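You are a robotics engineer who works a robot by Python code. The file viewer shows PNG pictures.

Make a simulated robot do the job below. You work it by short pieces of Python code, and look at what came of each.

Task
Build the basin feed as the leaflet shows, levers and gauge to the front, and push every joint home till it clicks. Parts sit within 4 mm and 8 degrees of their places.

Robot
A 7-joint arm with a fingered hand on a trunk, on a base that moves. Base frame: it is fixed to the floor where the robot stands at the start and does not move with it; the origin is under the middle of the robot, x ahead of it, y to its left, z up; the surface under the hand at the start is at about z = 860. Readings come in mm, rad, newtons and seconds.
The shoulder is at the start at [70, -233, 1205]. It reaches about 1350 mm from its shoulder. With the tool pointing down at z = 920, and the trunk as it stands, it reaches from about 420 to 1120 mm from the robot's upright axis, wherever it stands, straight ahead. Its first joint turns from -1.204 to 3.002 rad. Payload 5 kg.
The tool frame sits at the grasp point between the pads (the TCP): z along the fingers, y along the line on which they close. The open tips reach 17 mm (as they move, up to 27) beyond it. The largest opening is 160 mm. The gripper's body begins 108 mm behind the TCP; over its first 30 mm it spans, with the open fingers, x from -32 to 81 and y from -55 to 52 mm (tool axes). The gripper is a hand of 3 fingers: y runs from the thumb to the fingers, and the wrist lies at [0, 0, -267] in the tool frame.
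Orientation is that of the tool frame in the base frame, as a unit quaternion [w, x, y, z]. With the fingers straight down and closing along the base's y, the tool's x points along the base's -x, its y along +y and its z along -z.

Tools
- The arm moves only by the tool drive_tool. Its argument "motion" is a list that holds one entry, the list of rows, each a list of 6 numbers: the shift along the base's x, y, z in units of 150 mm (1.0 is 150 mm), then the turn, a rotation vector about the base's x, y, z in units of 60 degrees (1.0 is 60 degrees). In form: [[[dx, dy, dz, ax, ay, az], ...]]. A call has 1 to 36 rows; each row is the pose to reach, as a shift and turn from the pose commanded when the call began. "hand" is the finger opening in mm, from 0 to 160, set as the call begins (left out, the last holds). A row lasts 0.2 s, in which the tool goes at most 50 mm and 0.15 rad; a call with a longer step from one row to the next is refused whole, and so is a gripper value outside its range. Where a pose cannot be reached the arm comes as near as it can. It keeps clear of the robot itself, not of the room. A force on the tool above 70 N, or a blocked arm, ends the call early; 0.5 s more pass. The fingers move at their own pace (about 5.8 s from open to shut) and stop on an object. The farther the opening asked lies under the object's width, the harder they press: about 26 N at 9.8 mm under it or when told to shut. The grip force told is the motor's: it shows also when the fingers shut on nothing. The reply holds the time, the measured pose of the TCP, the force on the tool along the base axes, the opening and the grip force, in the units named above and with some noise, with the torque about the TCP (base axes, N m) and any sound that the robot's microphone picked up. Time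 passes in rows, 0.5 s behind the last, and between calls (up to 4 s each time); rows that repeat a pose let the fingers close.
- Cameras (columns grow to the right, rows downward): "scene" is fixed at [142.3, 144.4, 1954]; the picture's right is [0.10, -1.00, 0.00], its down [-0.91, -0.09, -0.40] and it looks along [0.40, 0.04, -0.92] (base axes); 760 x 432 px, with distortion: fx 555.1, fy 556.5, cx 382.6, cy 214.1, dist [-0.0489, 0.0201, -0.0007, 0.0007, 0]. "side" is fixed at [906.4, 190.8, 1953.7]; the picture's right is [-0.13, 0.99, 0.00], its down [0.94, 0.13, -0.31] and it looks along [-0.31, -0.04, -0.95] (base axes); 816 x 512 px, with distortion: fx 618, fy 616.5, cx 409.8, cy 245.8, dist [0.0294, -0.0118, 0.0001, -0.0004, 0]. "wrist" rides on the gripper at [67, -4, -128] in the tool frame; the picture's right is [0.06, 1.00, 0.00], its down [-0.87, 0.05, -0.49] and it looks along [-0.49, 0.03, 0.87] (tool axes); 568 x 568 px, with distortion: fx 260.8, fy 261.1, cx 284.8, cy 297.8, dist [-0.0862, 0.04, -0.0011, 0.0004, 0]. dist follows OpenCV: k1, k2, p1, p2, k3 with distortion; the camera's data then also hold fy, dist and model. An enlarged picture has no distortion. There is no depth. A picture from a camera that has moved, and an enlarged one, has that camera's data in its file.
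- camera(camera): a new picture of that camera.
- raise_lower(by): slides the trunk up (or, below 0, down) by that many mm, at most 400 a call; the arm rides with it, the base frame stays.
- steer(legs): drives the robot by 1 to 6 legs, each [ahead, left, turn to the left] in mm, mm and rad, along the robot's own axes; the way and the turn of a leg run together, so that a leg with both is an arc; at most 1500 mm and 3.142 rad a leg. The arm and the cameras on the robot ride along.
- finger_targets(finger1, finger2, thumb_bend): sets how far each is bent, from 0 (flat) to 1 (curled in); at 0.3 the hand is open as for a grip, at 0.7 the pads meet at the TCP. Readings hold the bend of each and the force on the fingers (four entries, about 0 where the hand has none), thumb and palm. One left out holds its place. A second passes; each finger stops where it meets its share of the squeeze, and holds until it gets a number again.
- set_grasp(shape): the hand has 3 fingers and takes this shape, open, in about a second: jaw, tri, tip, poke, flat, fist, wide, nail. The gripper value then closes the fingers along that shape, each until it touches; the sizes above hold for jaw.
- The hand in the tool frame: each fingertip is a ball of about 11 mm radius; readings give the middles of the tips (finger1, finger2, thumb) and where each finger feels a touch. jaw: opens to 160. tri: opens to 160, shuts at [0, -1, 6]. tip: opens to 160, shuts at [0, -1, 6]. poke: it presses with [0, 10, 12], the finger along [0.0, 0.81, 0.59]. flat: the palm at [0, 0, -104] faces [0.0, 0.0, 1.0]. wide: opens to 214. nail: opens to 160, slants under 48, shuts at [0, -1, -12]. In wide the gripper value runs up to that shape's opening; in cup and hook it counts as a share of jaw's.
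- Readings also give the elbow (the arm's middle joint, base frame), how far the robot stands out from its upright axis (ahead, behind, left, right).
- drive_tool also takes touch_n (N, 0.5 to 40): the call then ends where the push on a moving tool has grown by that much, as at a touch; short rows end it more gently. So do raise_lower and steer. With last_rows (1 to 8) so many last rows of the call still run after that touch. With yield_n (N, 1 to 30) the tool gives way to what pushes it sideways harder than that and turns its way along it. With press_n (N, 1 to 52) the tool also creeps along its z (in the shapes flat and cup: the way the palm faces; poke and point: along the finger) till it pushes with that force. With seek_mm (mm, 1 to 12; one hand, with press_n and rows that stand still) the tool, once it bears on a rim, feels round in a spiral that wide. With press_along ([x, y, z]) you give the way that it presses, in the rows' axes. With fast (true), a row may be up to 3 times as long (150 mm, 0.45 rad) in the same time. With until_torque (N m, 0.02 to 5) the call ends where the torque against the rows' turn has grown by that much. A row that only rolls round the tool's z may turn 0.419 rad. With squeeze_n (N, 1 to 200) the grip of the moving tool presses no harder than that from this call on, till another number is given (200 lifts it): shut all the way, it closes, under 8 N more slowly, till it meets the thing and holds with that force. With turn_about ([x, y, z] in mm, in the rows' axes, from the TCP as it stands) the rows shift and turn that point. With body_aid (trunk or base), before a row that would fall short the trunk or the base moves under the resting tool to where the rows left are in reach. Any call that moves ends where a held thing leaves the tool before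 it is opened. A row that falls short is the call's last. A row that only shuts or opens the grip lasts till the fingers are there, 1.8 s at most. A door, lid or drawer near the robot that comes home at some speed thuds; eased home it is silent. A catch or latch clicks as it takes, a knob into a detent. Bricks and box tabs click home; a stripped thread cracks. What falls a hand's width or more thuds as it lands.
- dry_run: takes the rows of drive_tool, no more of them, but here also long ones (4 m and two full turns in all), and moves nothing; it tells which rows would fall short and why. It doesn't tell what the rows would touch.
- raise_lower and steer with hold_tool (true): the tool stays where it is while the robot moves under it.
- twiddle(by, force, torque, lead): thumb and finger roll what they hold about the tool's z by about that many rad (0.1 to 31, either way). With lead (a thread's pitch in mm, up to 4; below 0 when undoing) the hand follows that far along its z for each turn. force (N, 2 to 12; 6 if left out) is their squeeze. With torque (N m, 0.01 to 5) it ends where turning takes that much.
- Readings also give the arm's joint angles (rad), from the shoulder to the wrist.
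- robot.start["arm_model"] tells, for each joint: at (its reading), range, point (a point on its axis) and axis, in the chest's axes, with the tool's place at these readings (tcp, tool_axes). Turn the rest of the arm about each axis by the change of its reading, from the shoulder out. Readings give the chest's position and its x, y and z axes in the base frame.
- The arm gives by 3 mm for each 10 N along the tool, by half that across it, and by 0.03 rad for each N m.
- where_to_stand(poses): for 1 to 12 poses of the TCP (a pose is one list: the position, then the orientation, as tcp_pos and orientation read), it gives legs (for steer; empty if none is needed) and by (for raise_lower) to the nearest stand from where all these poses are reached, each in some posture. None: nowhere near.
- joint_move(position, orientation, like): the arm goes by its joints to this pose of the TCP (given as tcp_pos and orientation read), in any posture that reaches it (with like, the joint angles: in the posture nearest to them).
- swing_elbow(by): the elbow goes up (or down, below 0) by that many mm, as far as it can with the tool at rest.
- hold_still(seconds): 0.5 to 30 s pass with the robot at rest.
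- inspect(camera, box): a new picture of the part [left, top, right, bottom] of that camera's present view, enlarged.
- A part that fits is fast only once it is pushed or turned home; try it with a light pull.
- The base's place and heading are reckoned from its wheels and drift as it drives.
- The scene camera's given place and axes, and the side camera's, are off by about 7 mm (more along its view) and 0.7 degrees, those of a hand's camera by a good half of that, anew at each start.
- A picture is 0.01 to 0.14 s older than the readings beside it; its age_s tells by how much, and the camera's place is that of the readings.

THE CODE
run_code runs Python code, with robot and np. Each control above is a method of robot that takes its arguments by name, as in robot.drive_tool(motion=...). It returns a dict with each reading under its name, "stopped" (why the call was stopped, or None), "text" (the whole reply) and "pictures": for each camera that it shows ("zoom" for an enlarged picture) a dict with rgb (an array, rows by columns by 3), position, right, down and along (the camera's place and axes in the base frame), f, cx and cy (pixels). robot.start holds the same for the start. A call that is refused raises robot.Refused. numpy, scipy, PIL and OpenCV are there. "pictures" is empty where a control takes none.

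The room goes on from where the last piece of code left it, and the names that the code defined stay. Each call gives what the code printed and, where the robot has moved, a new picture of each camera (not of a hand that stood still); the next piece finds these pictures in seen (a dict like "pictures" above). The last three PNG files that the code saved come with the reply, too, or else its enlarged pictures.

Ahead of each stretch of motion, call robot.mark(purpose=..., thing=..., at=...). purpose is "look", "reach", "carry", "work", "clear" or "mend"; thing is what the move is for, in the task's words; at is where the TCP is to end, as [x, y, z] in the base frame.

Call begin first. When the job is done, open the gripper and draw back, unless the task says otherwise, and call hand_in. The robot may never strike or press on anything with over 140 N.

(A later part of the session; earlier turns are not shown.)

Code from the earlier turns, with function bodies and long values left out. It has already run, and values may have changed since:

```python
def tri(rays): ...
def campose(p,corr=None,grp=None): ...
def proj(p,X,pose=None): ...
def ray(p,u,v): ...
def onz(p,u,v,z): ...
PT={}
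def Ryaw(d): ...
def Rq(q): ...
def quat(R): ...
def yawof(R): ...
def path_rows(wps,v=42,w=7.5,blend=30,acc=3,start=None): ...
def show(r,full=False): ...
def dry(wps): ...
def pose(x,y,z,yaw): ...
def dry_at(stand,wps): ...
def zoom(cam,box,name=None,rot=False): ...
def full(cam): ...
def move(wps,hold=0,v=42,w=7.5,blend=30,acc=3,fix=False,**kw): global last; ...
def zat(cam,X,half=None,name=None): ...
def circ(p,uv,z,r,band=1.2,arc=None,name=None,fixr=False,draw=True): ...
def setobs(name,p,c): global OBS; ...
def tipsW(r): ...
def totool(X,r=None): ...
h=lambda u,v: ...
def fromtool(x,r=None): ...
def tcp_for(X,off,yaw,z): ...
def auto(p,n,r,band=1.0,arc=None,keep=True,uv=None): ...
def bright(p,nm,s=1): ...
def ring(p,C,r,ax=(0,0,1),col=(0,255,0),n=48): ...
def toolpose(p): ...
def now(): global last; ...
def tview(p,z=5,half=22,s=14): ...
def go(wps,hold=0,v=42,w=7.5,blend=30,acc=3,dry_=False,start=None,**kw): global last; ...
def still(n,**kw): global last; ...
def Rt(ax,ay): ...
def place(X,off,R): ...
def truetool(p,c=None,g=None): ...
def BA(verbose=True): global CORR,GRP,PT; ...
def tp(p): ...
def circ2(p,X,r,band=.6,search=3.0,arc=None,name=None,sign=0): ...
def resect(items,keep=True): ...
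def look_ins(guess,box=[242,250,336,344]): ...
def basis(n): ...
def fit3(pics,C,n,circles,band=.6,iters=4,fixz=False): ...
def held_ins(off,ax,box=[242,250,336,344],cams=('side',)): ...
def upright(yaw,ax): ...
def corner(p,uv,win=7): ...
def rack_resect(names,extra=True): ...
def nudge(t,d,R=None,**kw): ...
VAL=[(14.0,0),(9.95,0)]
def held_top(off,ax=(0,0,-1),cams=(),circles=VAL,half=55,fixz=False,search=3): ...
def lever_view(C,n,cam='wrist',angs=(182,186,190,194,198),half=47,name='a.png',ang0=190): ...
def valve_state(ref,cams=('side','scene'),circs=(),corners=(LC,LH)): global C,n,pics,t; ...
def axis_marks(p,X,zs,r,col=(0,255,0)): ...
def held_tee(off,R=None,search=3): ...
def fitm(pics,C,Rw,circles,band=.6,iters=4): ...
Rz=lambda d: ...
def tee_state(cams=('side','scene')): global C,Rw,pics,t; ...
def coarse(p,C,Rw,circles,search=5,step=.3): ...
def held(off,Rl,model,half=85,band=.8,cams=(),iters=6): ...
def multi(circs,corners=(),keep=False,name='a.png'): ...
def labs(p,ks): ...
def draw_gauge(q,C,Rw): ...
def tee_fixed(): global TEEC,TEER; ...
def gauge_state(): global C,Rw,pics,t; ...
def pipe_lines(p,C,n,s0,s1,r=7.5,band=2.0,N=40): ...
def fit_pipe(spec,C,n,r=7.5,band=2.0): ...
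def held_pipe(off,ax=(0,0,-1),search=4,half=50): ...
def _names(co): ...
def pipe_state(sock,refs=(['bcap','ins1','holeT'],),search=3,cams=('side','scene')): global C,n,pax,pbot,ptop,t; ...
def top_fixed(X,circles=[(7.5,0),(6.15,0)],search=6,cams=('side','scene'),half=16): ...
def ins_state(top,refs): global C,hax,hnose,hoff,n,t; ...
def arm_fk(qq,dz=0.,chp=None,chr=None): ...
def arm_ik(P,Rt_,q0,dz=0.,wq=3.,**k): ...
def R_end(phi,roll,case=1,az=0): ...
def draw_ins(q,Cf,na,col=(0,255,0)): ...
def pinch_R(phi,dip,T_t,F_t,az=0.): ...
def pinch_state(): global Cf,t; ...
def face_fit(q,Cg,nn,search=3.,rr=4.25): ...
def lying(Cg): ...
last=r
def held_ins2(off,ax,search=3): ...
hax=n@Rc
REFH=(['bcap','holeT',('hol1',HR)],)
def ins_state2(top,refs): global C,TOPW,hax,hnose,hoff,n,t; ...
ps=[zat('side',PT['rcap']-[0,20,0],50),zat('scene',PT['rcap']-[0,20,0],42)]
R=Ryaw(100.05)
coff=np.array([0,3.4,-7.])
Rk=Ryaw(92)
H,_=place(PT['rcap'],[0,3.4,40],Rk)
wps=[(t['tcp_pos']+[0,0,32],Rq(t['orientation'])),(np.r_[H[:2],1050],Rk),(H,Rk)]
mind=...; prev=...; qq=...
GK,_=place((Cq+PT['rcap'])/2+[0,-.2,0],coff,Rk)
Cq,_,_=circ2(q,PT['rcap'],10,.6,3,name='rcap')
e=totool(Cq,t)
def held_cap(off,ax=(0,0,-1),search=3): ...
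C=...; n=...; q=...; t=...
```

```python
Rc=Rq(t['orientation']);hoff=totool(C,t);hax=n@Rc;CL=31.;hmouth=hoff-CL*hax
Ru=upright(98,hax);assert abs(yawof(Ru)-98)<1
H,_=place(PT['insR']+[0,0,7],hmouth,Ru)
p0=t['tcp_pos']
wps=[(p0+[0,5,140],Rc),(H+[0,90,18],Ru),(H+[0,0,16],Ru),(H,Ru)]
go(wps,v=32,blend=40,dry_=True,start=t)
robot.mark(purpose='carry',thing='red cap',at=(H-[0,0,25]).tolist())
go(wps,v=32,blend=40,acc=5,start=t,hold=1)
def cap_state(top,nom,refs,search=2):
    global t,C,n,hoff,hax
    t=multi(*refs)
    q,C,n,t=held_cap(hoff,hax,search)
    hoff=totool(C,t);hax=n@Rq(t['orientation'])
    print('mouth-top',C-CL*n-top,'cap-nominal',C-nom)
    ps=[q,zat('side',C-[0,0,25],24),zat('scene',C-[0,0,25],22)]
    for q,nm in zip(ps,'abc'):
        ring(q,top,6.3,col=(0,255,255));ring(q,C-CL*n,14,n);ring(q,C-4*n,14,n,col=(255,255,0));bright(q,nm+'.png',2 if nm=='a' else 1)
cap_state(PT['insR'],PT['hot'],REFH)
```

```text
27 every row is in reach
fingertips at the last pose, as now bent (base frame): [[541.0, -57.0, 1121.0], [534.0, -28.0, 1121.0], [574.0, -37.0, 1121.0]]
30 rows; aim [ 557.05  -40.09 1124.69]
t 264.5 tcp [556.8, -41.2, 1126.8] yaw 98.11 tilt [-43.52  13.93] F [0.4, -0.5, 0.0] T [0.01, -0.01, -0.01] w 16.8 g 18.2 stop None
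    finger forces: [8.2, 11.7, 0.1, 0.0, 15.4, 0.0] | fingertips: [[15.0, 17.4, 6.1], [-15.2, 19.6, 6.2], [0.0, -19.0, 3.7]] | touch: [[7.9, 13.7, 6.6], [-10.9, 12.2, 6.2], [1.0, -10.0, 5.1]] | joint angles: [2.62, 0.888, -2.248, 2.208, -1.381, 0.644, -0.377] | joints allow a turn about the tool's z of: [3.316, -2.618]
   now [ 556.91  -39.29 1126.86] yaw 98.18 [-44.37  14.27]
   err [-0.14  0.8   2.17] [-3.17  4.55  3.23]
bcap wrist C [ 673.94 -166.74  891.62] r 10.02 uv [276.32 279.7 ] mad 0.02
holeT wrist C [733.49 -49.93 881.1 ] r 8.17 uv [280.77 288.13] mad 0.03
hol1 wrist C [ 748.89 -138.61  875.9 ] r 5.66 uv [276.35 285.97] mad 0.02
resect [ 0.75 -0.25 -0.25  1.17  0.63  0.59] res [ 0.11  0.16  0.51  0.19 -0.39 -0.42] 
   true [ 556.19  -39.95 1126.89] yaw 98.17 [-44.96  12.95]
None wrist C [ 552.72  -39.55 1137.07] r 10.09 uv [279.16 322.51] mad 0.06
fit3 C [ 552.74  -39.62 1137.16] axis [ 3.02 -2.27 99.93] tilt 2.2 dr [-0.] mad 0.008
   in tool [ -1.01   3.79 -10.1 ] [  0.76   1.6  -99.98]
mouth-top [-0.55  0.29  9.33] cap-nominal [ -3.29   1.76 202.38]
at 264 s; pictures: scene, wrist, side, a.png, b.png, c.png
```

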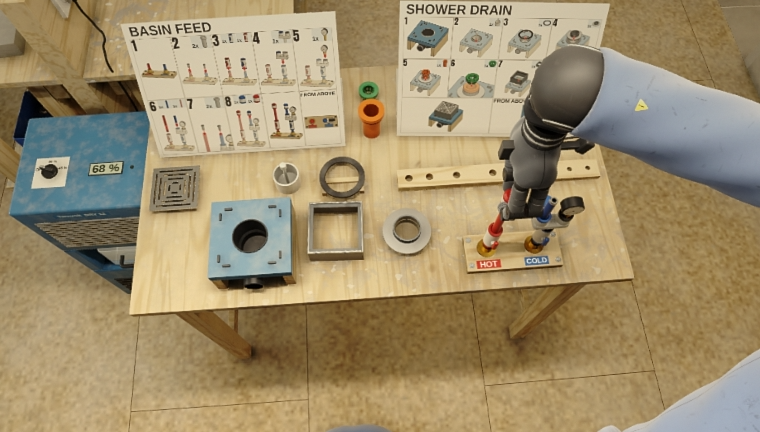

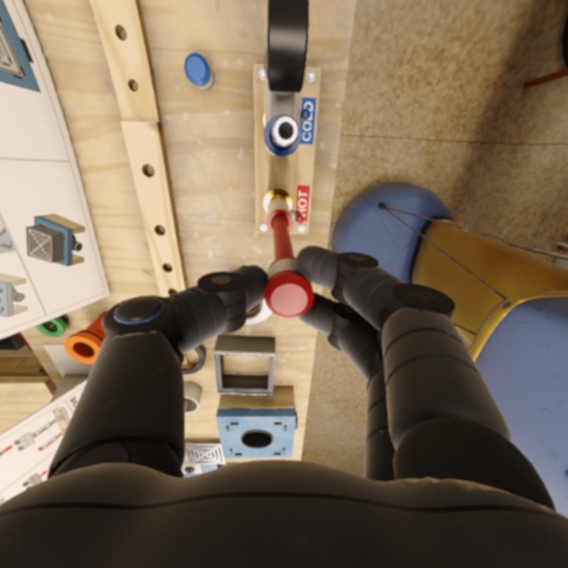

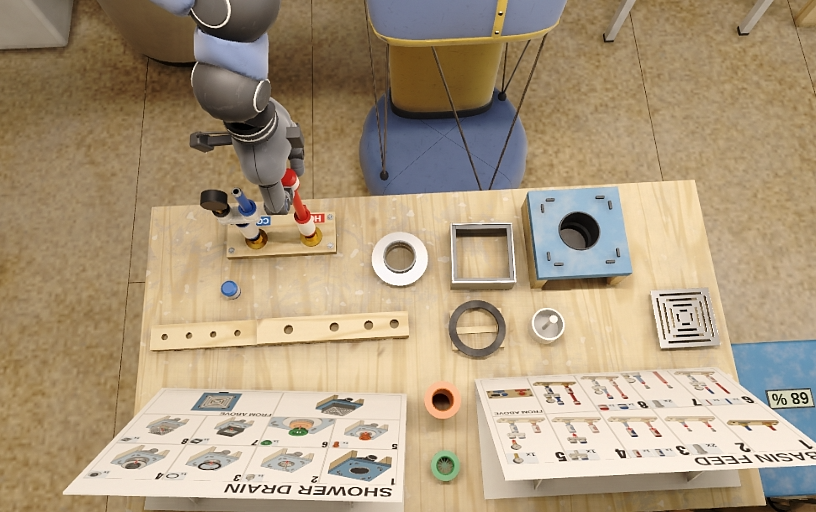

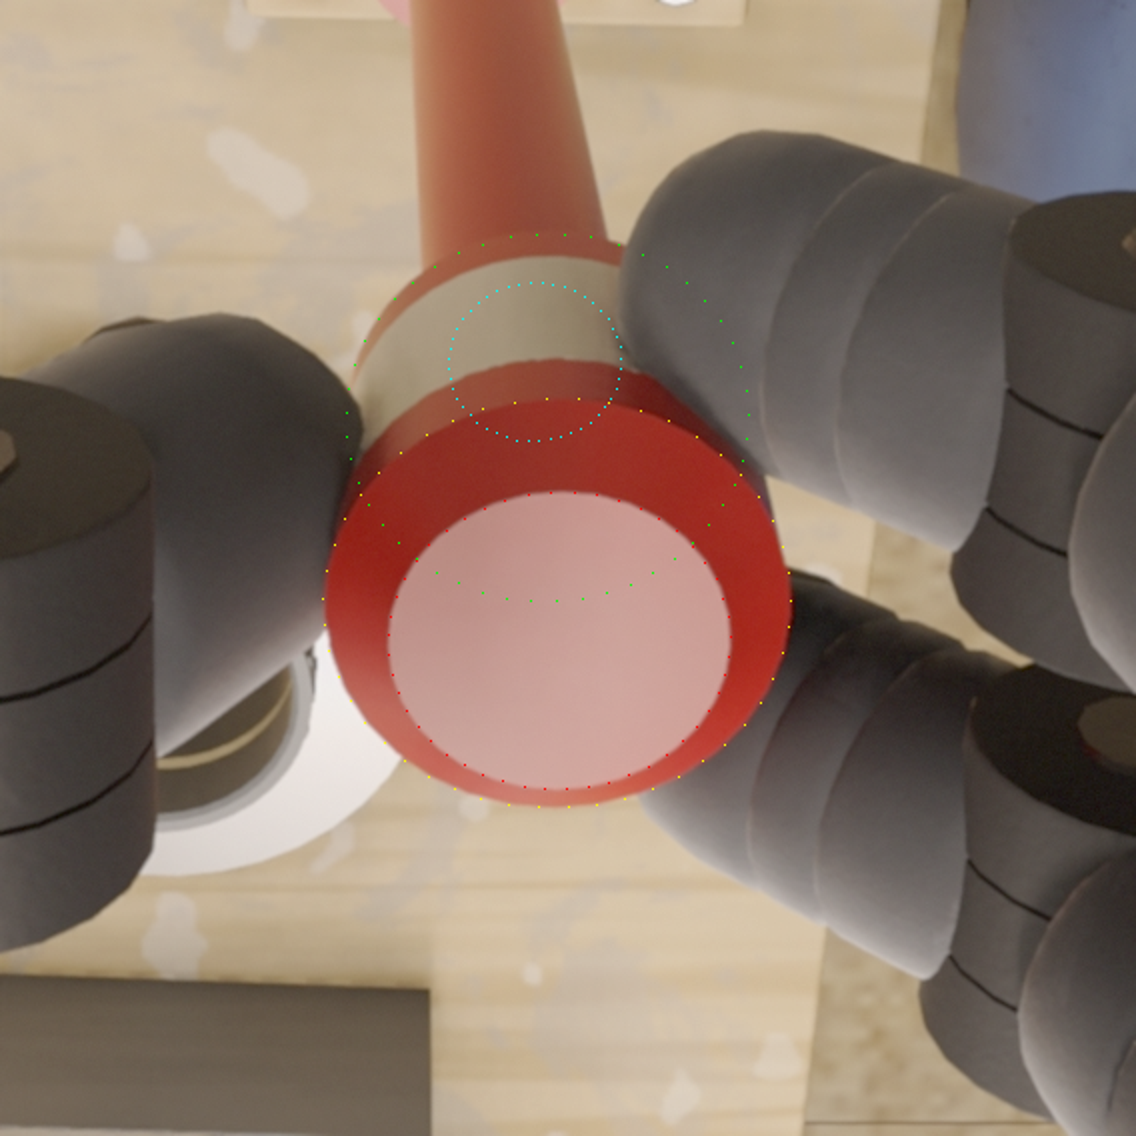

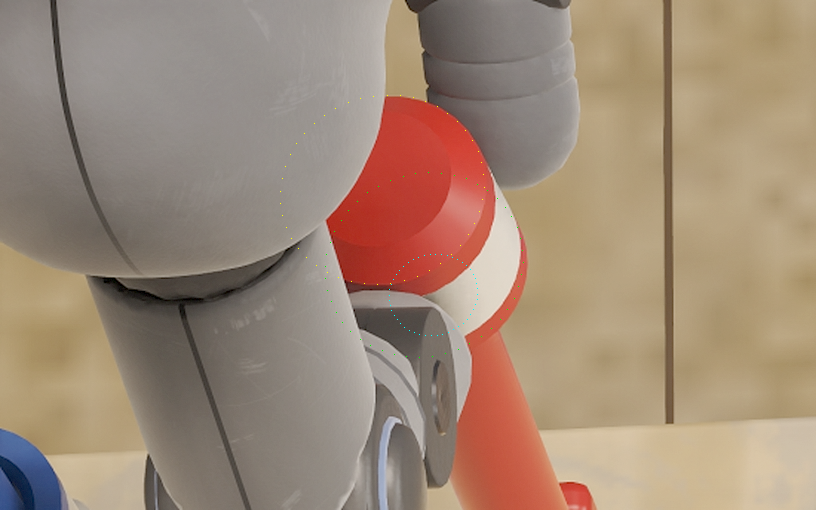

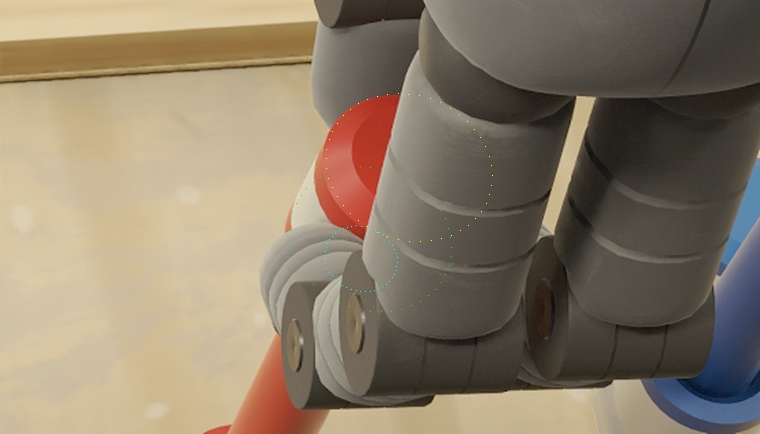

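```python
hmouth=hoff-CL*hax;Ru=upright(98,hax)
tgt=np.r_[PT['hot'][:2]+[-1.2,.2],PT['insR'][2]-14]
wps=[place(PT['insR']+[0,0,2],hmouth,Ru),place(PT['insR']+[0,0,-6],hmouth,Ru),place(tgt,hmouth,Ru)]
go(wps,v=3.5,w=1.2,acc=1,blend=2,start=t,touch_n=4)
cap_state(PT['insR'],PT['hot'],REFH)
```

```text
8 rows; aim [ 558.59  -41.75 1103.7 ]
t 266.3 tcp [556.9, -38.7, 1111.0] yaw 97.87 tilt [-16.73  -3.99] F [0.5, 0.0, 0.6] T [0.03, -0.03, -0.02] w 17.3 g 25.2 stop stopped in row 7: the force on the tool changed by as much as was asked; the commanded pose now lies on the row's line, as far along as the tool got
    finger forces: [11.2, 15.6, 0.0, 0.1, 22.8, 0.1] | fingertips: [[14.9, 16.0, 5.4], [-15.2, 19.6, 6.2], [0.0, -19.0, 3.7]] | touch: [[9.4, 12.6, 6.4], [-10.5, 13.4, 5.1], [1.0, -9.6, 4.0]] | joint angles: [2.601, 0.887, -2.241, 2.236, -1.37, 0.592, -0.342] | joints allow a turn about the tool's z of: [3.316, -2.618] | stopped in row 7: the force on the tool changed by as much as was asked; the commanded pose now lies on the row's line, as far along as the tool got
   now [ 557.28  -38.92 1112.22] yaw 97.91 [-15.57  -2.95]
   err [-1.31  2.83  8.52] [ 6.73  0.78 -1.68]
bcap wrist C [ 673.36 -167.64  891.62] r 10.02 uv [282.26 275.27] mad 0.01
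holeT wrist C [733.15 -50.75 881.1 ] r 8.19 uv [280.55 287.75] mad 0.02
hol1 wrist C [ 748.45 -139.55  875.9 ] r 5.66 uv [280.3  277.08] mad 0.02
resect [ 0.18 -0.07  0.13  0.48  0.81 -0.34] res [-0.23  0.18  0.83  0.06 -0.28 -0.27] 
   true [ 557.    -39.04 1112.05] yaw 97.95 [-16.    -3.53]
None wrist C [ 553.17  -38.15 1122.2 ] r 10.03 uv [283.98 325.22] mad 0.01
fit3 C [ 553.23  -38.38 1122.61] axis [ -0.03   0.47 100.  ] tilt 0.3 dr [-0.] mad 0.014
   in tool [ -1.15   3.81 -10.5 ] [ -0.34   1.59 -99.99]
mouth-top [ 0.88  0.68 -5.24] cap-nominal [ -2.8    3.   187.83]
at 266 s; pictures: scene, wrist, side, a.png, b.png, c.png
```

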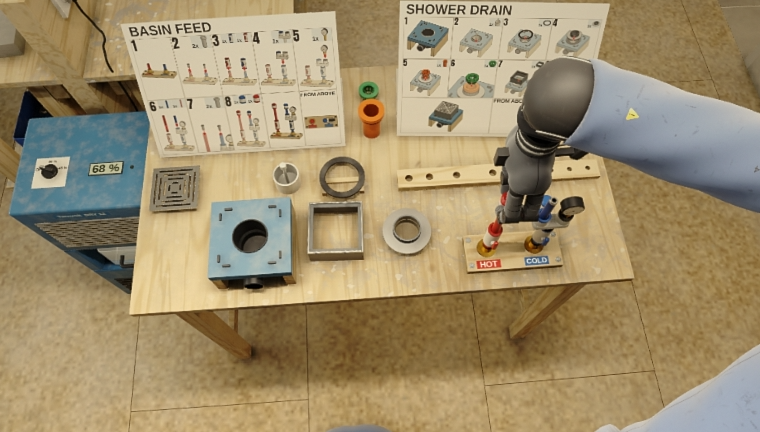

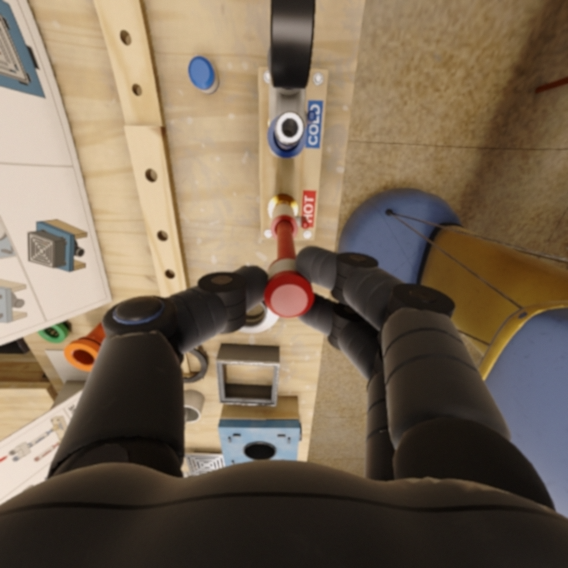

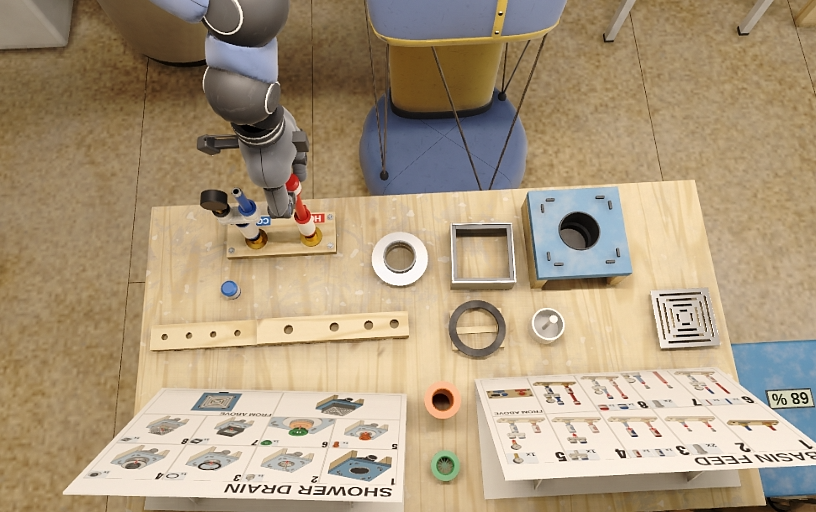

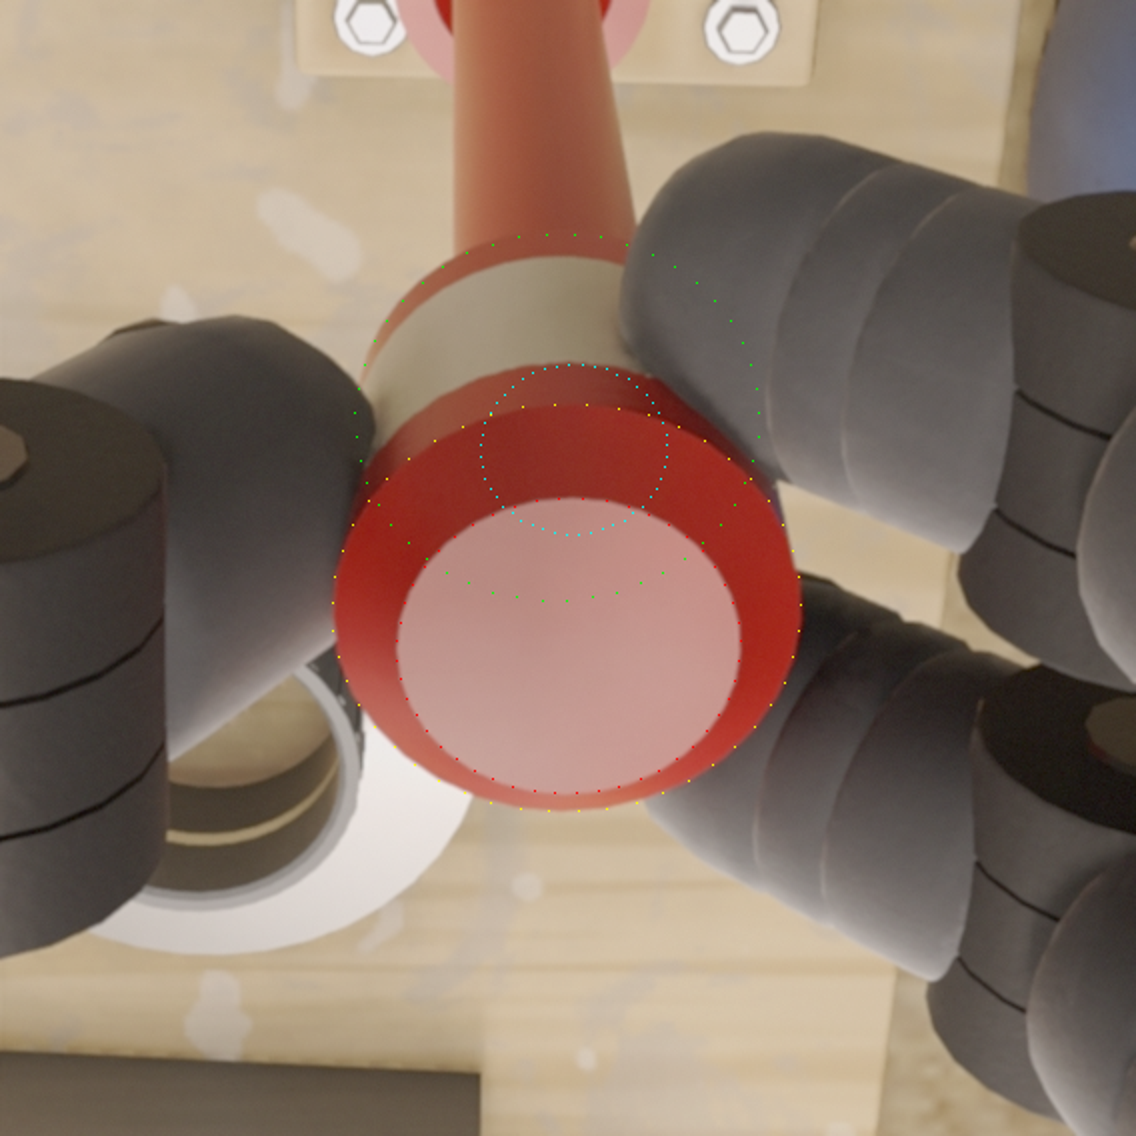

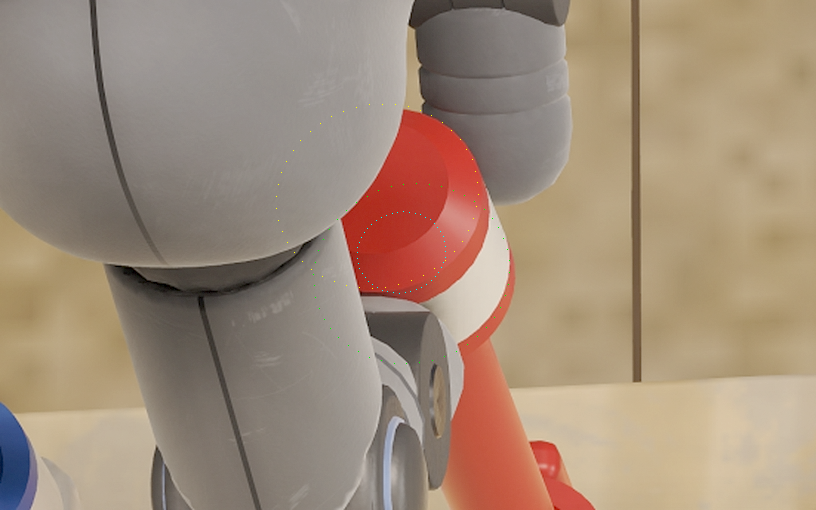

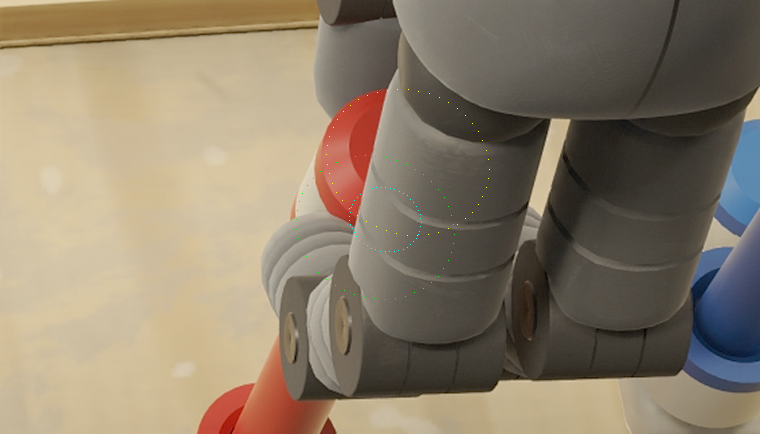

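```python
def pipe_fixed(top,n0,s0=30,s1=100,cams=('side','scene'),band=1.5):
    qs=[zat(c,top-[0,0,(s0+s1)/2],22) for c in cams]
    Cp,npp=fit_pipe([(q,[(s0,s1)]) for q in qs],top,n0,band=band)
    for q,nm in zip(qs,'bc'): bright(q,nm+'.png',1)
    return Cp,npp
Cp,npp=pipe_fixed(PT['rpipe2'],[-.015,.012,1],40,100)
print('pipe top moved',Cp-PT['rpipe2'],'mouth-pipe',C-CL*n-Cp)
qs=[zat('side',PT['rvalve2'],18),zat('scene',PT['rvalve2'],16)]
Cv,nv=fit3(qs,PT['rvalve2'],[-.027,.01,1],VAL,fixz=True,band=1.);print(Cv-PT['hot'])
```

```text
pipe top [ 553.6   -38.83 1091.85] axis [-15.44  14.58 999.77] mad 0.061 160
pipe top moved [0.67 0.69 0.  ] mouth-pipe [-0.36  0.31 -0.24]
fit3 C [555.18 -40.5  983.31] axis [-1.6   1.45 99.98] tilt 1.2 dr [0.03 0.01 0.02 0.02] mad 0.019
[-0.86  0.88 48.53]
at 266 s; pictures: b.png, c.png
```

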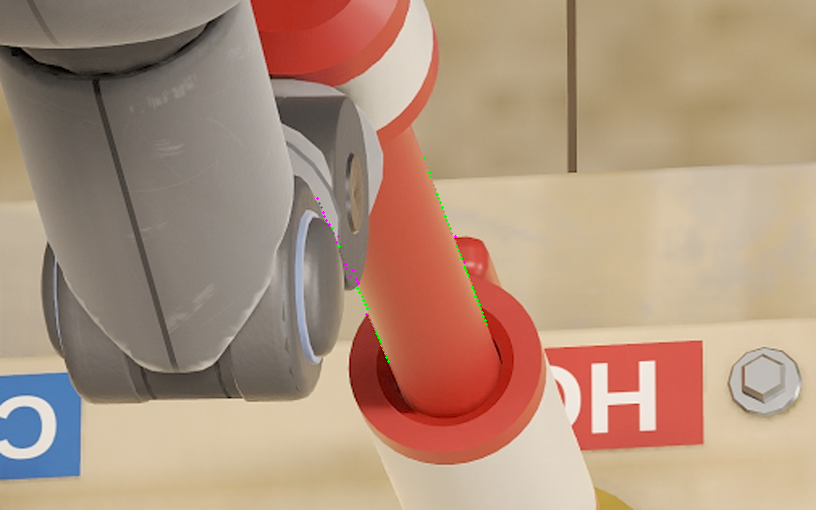

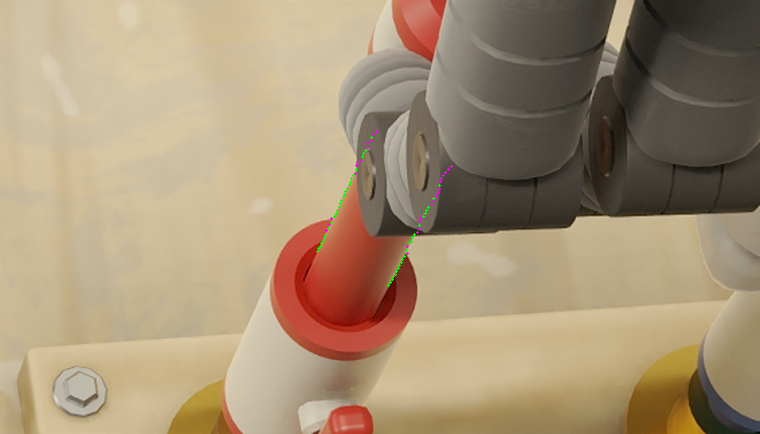

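```python
Rc=Rq(t['orientation']);p0=t['tcp_pos']
robot.mark(purpose='work',thing='red cap',at=(p0+[2.5,-2.8,-18]).tolist())
r=go([(p0+[.2,-.3,-3],Rc),(p0+[1.8,-2.6,-10],Rc),(p0+[1.8,-2.6,-29],Rc)],v=2.5,acc=1,blend=2,start=t,touch_n=30)
cap_state(PT['insR'],PT['hot'],REFH,search=3)
```

```text
13 rows; aim [ 558.8   -41.64 1083.05]
t 269.6 tcp [559.3, -39.9, 1095.3] yaw 97.87 tilt [-18.24  -2.67] F [-0.3, 0.1, 6.7] T [0.01, 0.03, -0.02] w 17.4 g 25.7 stop stopped in row 13: the force on the tool changed by as much as was asked; the commanded pose now lies on the row's line, as far along as the tool got
    finger forces: [13.5, 16.3, 0.1, 0.0, 24.3, 0.0] | fingertips: [[15.5, 16.3, 5.3], [-15.2, 19.6, 6.2], [-0.4, -18.3, 4.0]] | touch: [[9.1, 11.3, 5.0], [-11.5, 12.8, 6.2], [1.0, -9.7, 4.4]] | joint angles: [2.569, 0.901, -2.238, 2.243, -1.367, 0.562, -0.339] | joints allow a turn about the tool's z of: [3.316, -2.618] | heard: snap | stopped in row 13: the force on the tool changed by as much as was asked; the commanded pose now lies on the row's line, as far along as the tool got
   now [ 559.73  -40.33 1095.36] yaw 98.08 [-16.75  -2.74]
   err [ 0.93  1.3  12.31] [0.83 0.76 2.39]
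bcap wrist C [ 673.95 -167.32  891.62] r 10.01 uv [277.88 276.99] mad 0.02
holeT wrist C [733.2  -50.44 881.1 ] r 8.17 uv [284.47 289.96] mad 0.03
hol1 wrist C [ 748.82 -139.06  875.9 ] r 5.66 uv [276.38 279.02] mad 0.03
resect [ 0.66  0.01 -0.1   0.32 -0.22  1.32] res [ 0.35  0.41  0.13  0.12 -0.35 -0.59] 
   true [ 559.12  -40.55 1095.44] yaw 98.01 [-17.14  -3.14]
None wrist C [ 554.66  -39.36 1106.  ] r 10.02 uv [288.87 330.14] mad 0.02
fit3 C [ 554.77  -39.75 1106.69] axis [-0.41  1.63 99.99] tilt 1.0 dr [-0.] mad 0.012
   in tool [ -1.38   4.39 -11.18] [ -1.6    1.92 -99.97]
mouth-top [  2.54  -1.05 -21.16] cap-nominal [ -1.26   1.63 171.91]
at 270 s; pictures: scene, wrist, side, a.png, b.png, c.png
```

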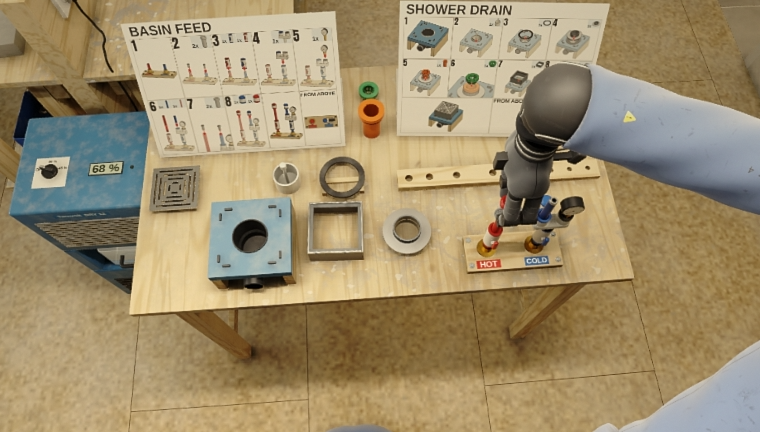

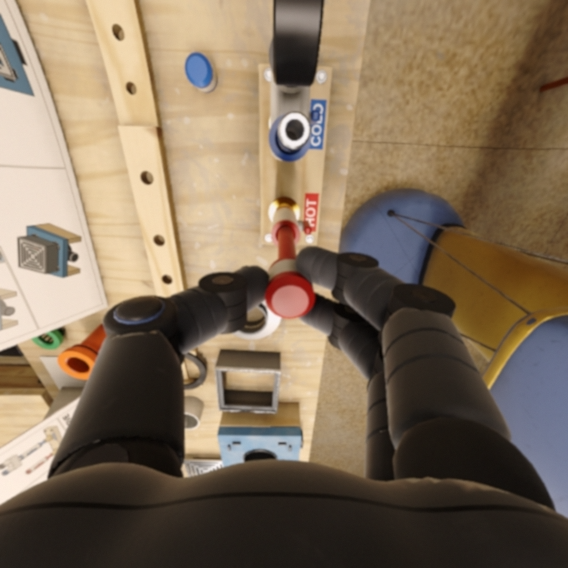

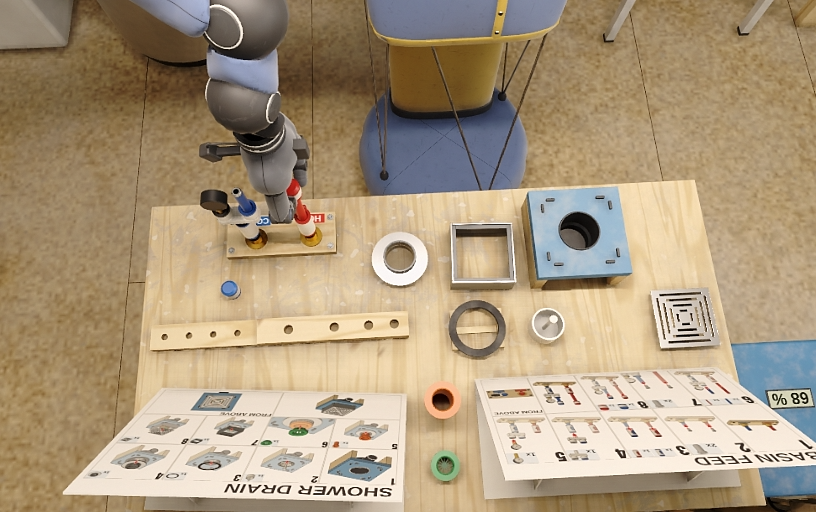

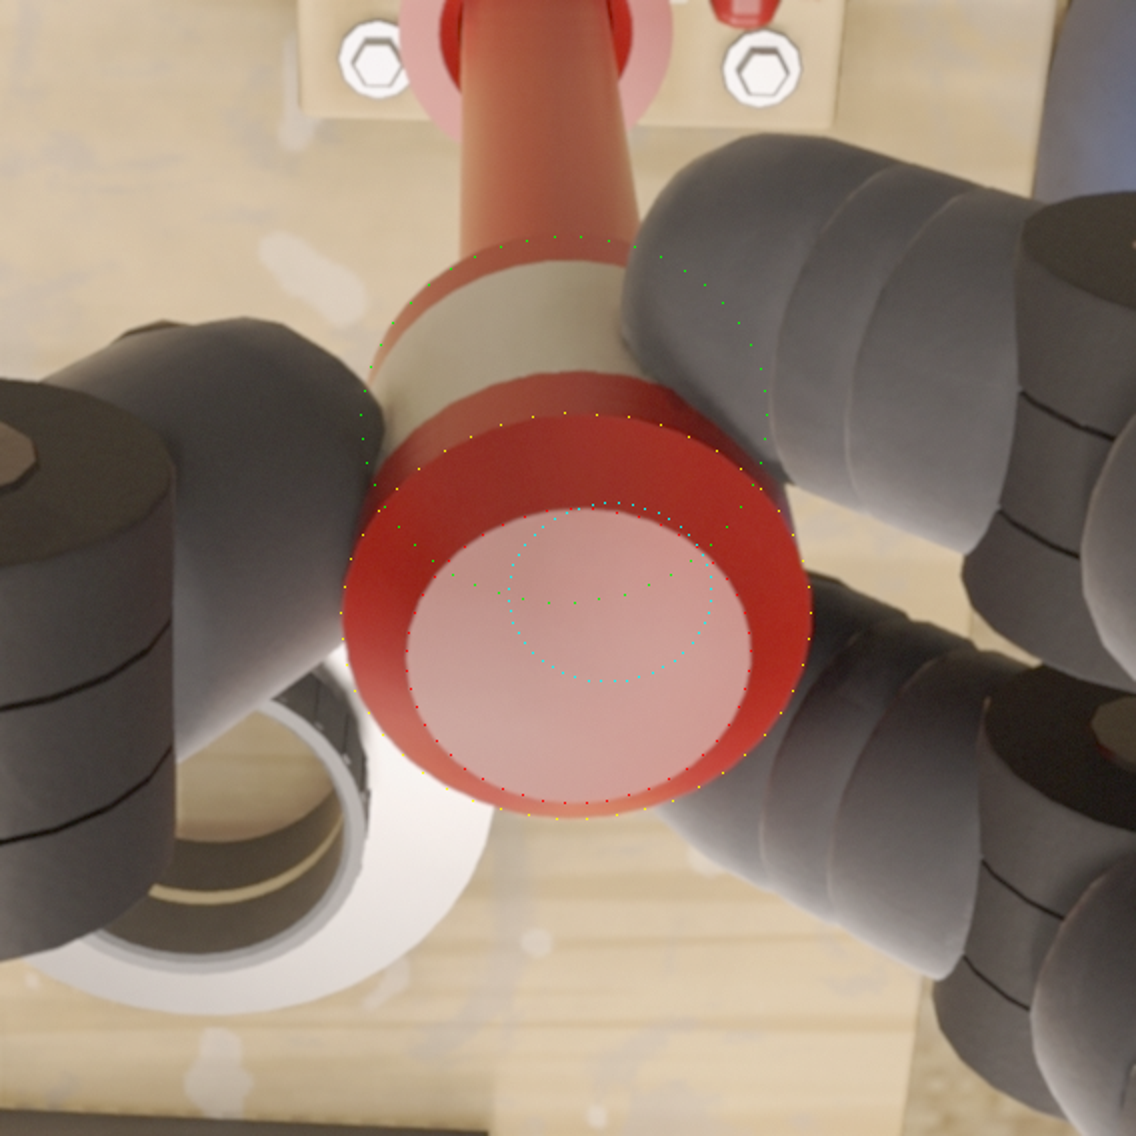

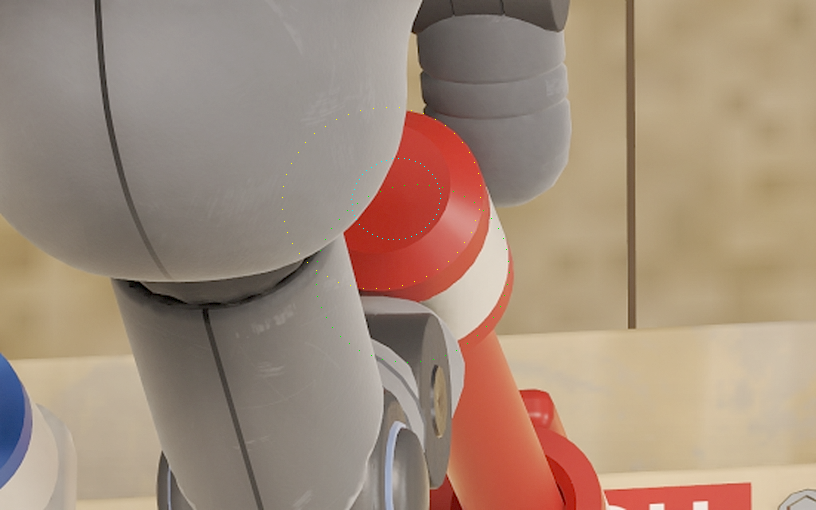

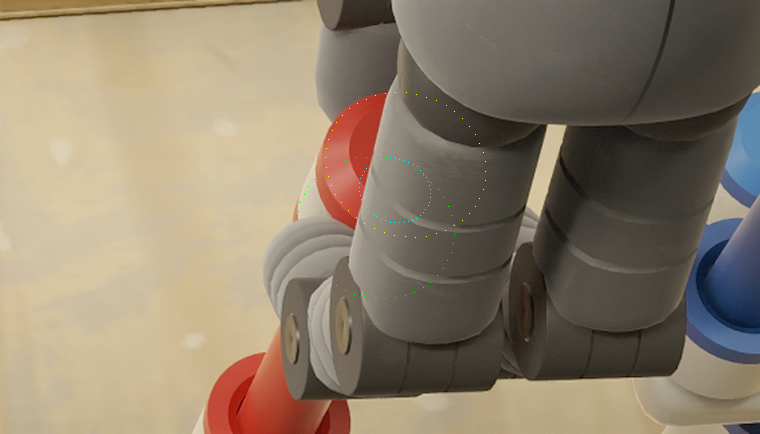

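```python
nudge(t,[2.0,-1.4,6],v=2.5,hold=1)
cap_state(PT['insR'],PT['hot'],REFH,search=3)
qs=[zat('side',PT['rvalve2'],18),zat('scene',PT['rvalve2'],16)]
Cv,nv=fit3(qs,PT['hot']+[-.3,.3,49],[0,0,1.],VAL,fixz=True,band=1.3);print(Cv-PT['hot'])
```

```text
5 rows; aim [ 561.12  -41.95 1101.44]
t 271.0 tcp [559.5, -42.4, 1097.4] yaw 97.87 tilt [-18.24  -2.67] F [0.0, 0.4, -8.4] T [0.02, 0.0, -0.03] w 16.4 g 26.4 stop None
    finger forces: [12.5, 15.3, 0.0, 0.0, 21.7, 0.0] | fingertips: [[15.3, 16.8, 6.1], [-15.8, 19.9, 6.3], [-0.4, -18.3, 4.0]] | touch: [[9.1, 13.3, 6.4], [-10.7, 13.3, 5.2], [1.2, -10.3, 4.1]] | joint angles: [2.573, 0.902, -2.236, 2.241, -1.372, 0.564, -0.342] | joints allow a turn about the tool's z of: [3.316, -2.618]
   now [ 561.1   -43.03 1097.94] yaw 97.96 [-16.45  -4.46]
   err [-0.02 -1.08 -3.5 ] [-1.34 -0.69 -0.83]
bcap wrist C [ 674.36 -168.47  891.62] r 10.04 uv [274.88 269.95] mad 0.01
holeT wrist C [733.95 -51.33 881.1 ] r 8.19 uv [276.88 285.04] mad 0.02
hol1 wrist C [ 749.5  -140.26  875.9 ] r 5.67 uv [270.54 275.13] mad 0.03
resect [ 0.59  0.23  0.78 -0.58  0.78  0.6 ] res [ 0.07  0.44  0.37 -0.11 -0.27 -0.29] 
   true [ 560.26  -42.53 1097.42] yaw 97.96 [-17.52  -4.09]
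None wrist C [ 555.73  -42.26 1108.67] r 9.85 uv [286.52 321.62] mad 0.04
fit3 C [ 555.56  -41.64 1107.55] axis [-1.2   2.26 99.97] tilt 1.5 dr [-0.] mad 0.013
   in tool [ -1.51   4.72 -10.05] [ -2.24   2.67 -99.94]
mouth-top [  3.57  -3.13 -20.29] cap-nominal [ -0.48  -0.26 172.77]
fit3 C [556.01 -41.57 983.32] axis [ -0.21  -0.3  100.  ] tilt 0.2 dr [0.03 0.01 0.01 0.03] mad 0.021
[-0.02 -0.19 48.55]
at 271 s; pictures: scene, wrist, side, a.png, b.png, c.png
```

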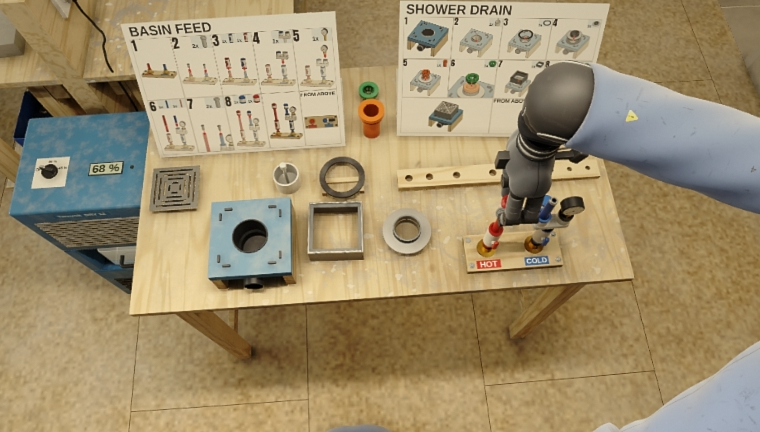

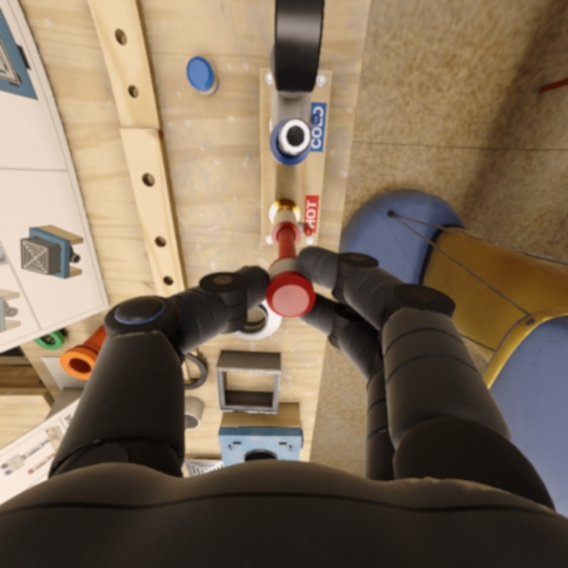

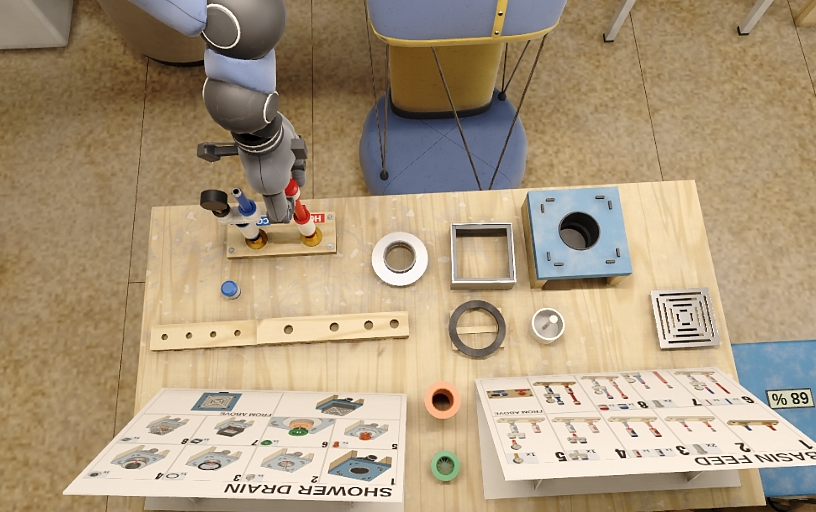

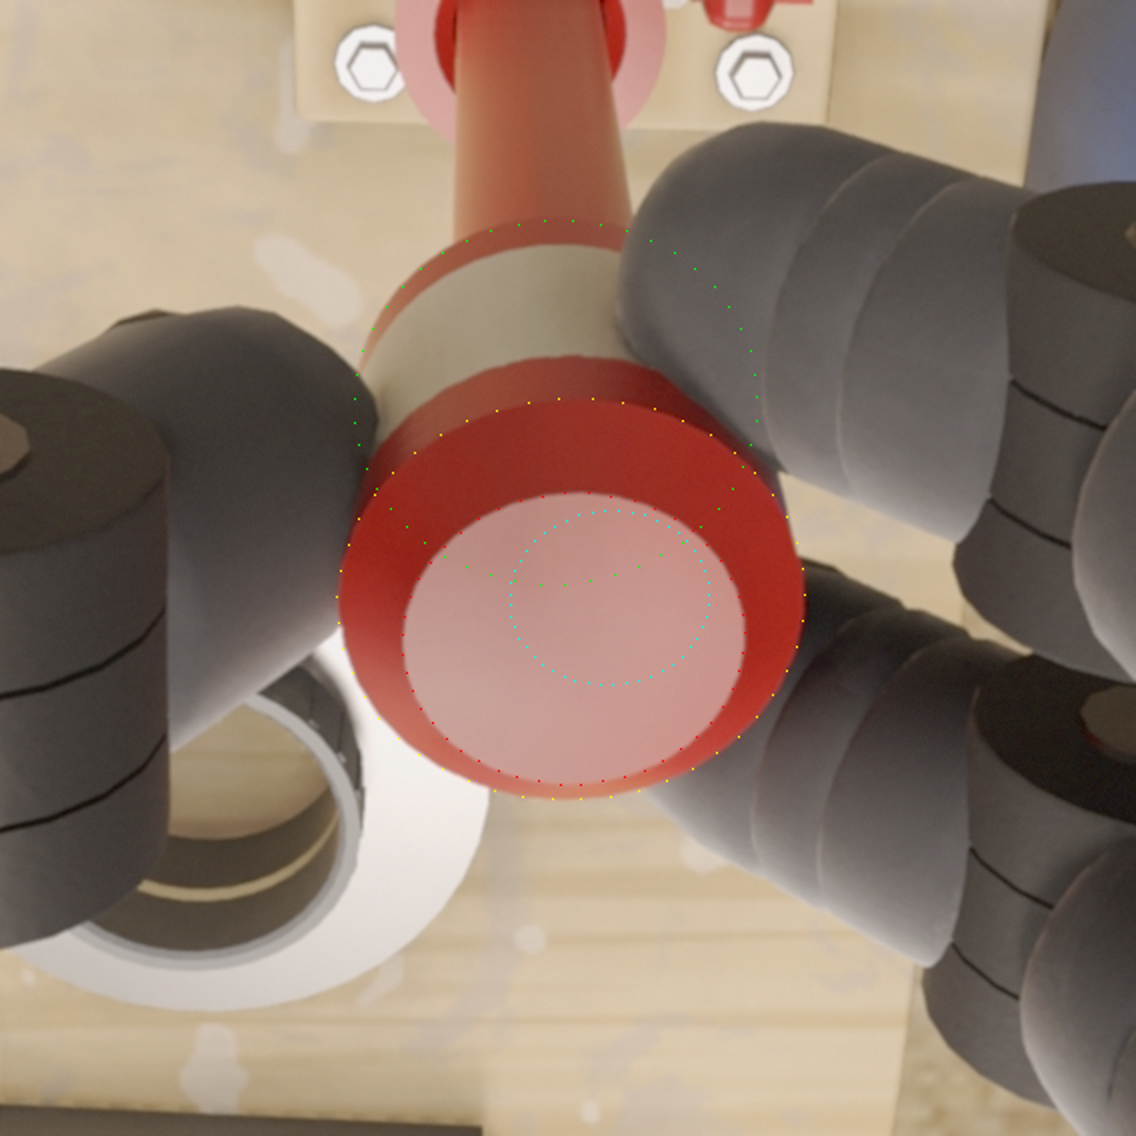

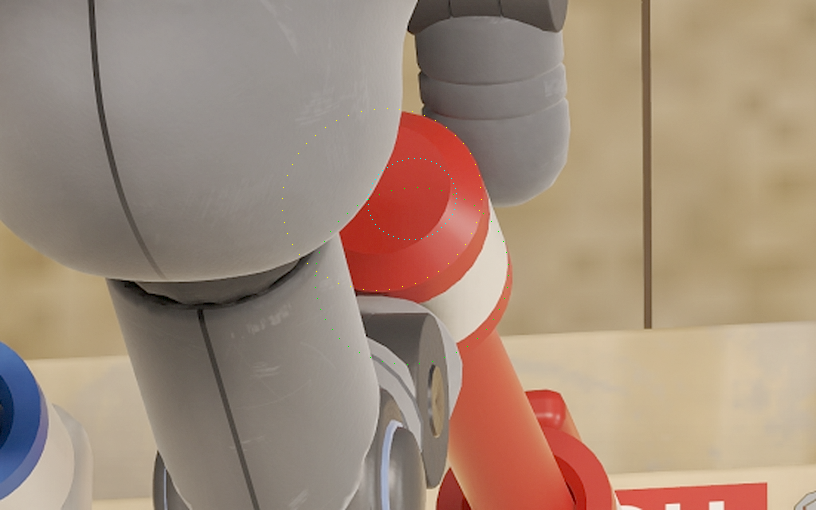

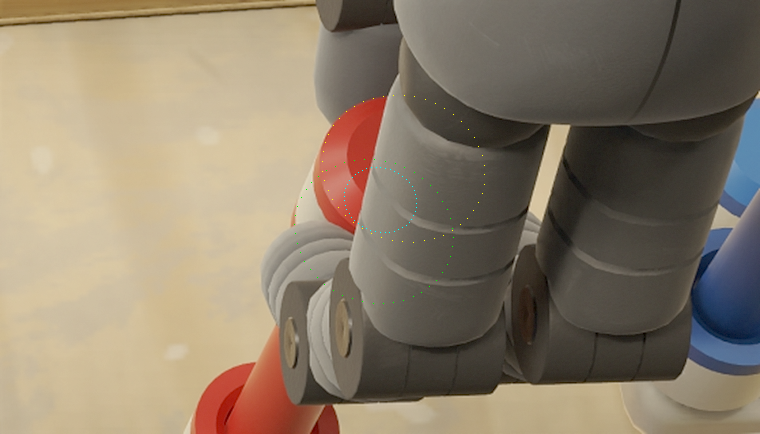

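```python
robot.mark(purpose='clear',thing='red cap',at=(t['tcp_pos']+[0,0,45]).tolist())
still(1,hand=36)
t=now()
Rk=Ryaw(141)
H,_=place(PT['bcap'],[0,3.6,40],Rk);GK,_=place(PT['bcap'],coff,Rk)
st={'tcp_pos':t['tcp_pos']+[0,0,3],'orientation':t['orientation']}
wps=[(t['tcp_pos']+[0,0,55],Rq(t['orientation'])),(np.array([700,-135,1135.]),Rk),(np.r_[H[:2],1030],Rk),(H,Rk)]
go(wps,v=30,blend=30,dry_=True,start=st)
robot.mark(purpose='reach',thing='blue cap',at=GK.tolist())
go(wps,v=30,w=6.5,blend=30,start=st,hold=1)
q=zat('wrist',PT['bcap'],70);t=tp(q);Cq,_,_=circ2(q,PT['bcap'],10,.6,3,name='bcap');print(totool(Cq,t));bright(q,'a.png',1)
RC,rn=top_fixed(PT['hot']+[0,0,172.3],circles=[(10,0),(14,-4)],search=4,half=18);print(RC-PT['hot'])
```

```text
t 273.1 tcp [561.5, -43.2, 1096.6] yaw 97.87 tilt [-16.73  -3.99] F [-0.3, 0.0, 0.3] T [-0.03, -0.01, -0.01] w 36.1 g 0.1 stop None
    mean force: [-0.26, 0.19, 0.23] | finger forces: [0.0, 0.0, 0.0, 0.0, 0.1, 0.0] | fingertips: [[15.3, 28.5, 6.5], [-15.1, 29.3, 7.4], [-0.1, -30.0, 5.4]] | joint angles: [2.569, 0.902, -2.238, 2.239, -1.372, 0.562, -0.344] | joints allow a turn about the tool's z of: [3.316, -2.618]
   now [ 561.17  -43.39 1097.39] yaw 97.94 [-18.5   -2.66]
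   now [ 561.17  -43.39 1097.39] yaw 97.94 [-18.5   -2.66]
17 every row is in reach
fingertips at the last pose, as now bent (base frame): [[667.0, -197.0, 925.0], [644.0, -178.0, 924.0], [693.0, -142.0, 926.0]]
19 rows; aim [ 675.34 -164.94  931.62]
t 277.1 tcp [674.9, -166.2, 929.0] yaw 140.99 tilt [5.1  2.43] F [-0.8, 0.1, 0.7] T [0.01, 0.0, 0.02] w 36.3 g 0.0 stop None
    finger forces: [0.0, 0.0, 0.0, 0.1, 0.0, 0.0] | fingertips: [[15.3, 28.5, 6.5], [-15.1, 28.7, 7.6], [-0.1, -30.0, 5.4]] | joint angles: [2.347, 1.038, -2.417, 2.012, -1.281, 0.258, -1.433] | joints allow a turn about the tool's z of: [4.363, -1.571]
   now [ 675.19 -163.62  930.16] yaw 141.03 [4.69 2.85]
   err [-0.14  1.31 -1.46] [ 2.85 -4.69  0.51]
bcap wrist C [ 673.81 -167.03  891.62] r 10.04 uv [277.38 283.8 ] mad 0.01
[ 0.99  3.72 38.52]
None side C [ 555.97  -41.14 1107.08] r 9.98 uv [413.75 255.22] mad 0.03
None scene C [ 555.8   -40.88 1107.08] r 10.06 uv [377.84 216.65] mad 0.03
tri [ 555.91  -41.05 1106.91] [array([ 0.01, -0.13,  0.03]), array([-0.01,  0.13, -0.03])]
fit3 C [ 555.87  -41.09 1106.82] axis [-1.68  2.23 99.96] tilt 1.6 dr [ 0.02  0.03 -0.07 -0.02] mad 0.049
[ -0.17   0.29 172.05]
at 277 s; pictures: scene, wrist, side, a.png, b.png, c.png
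```

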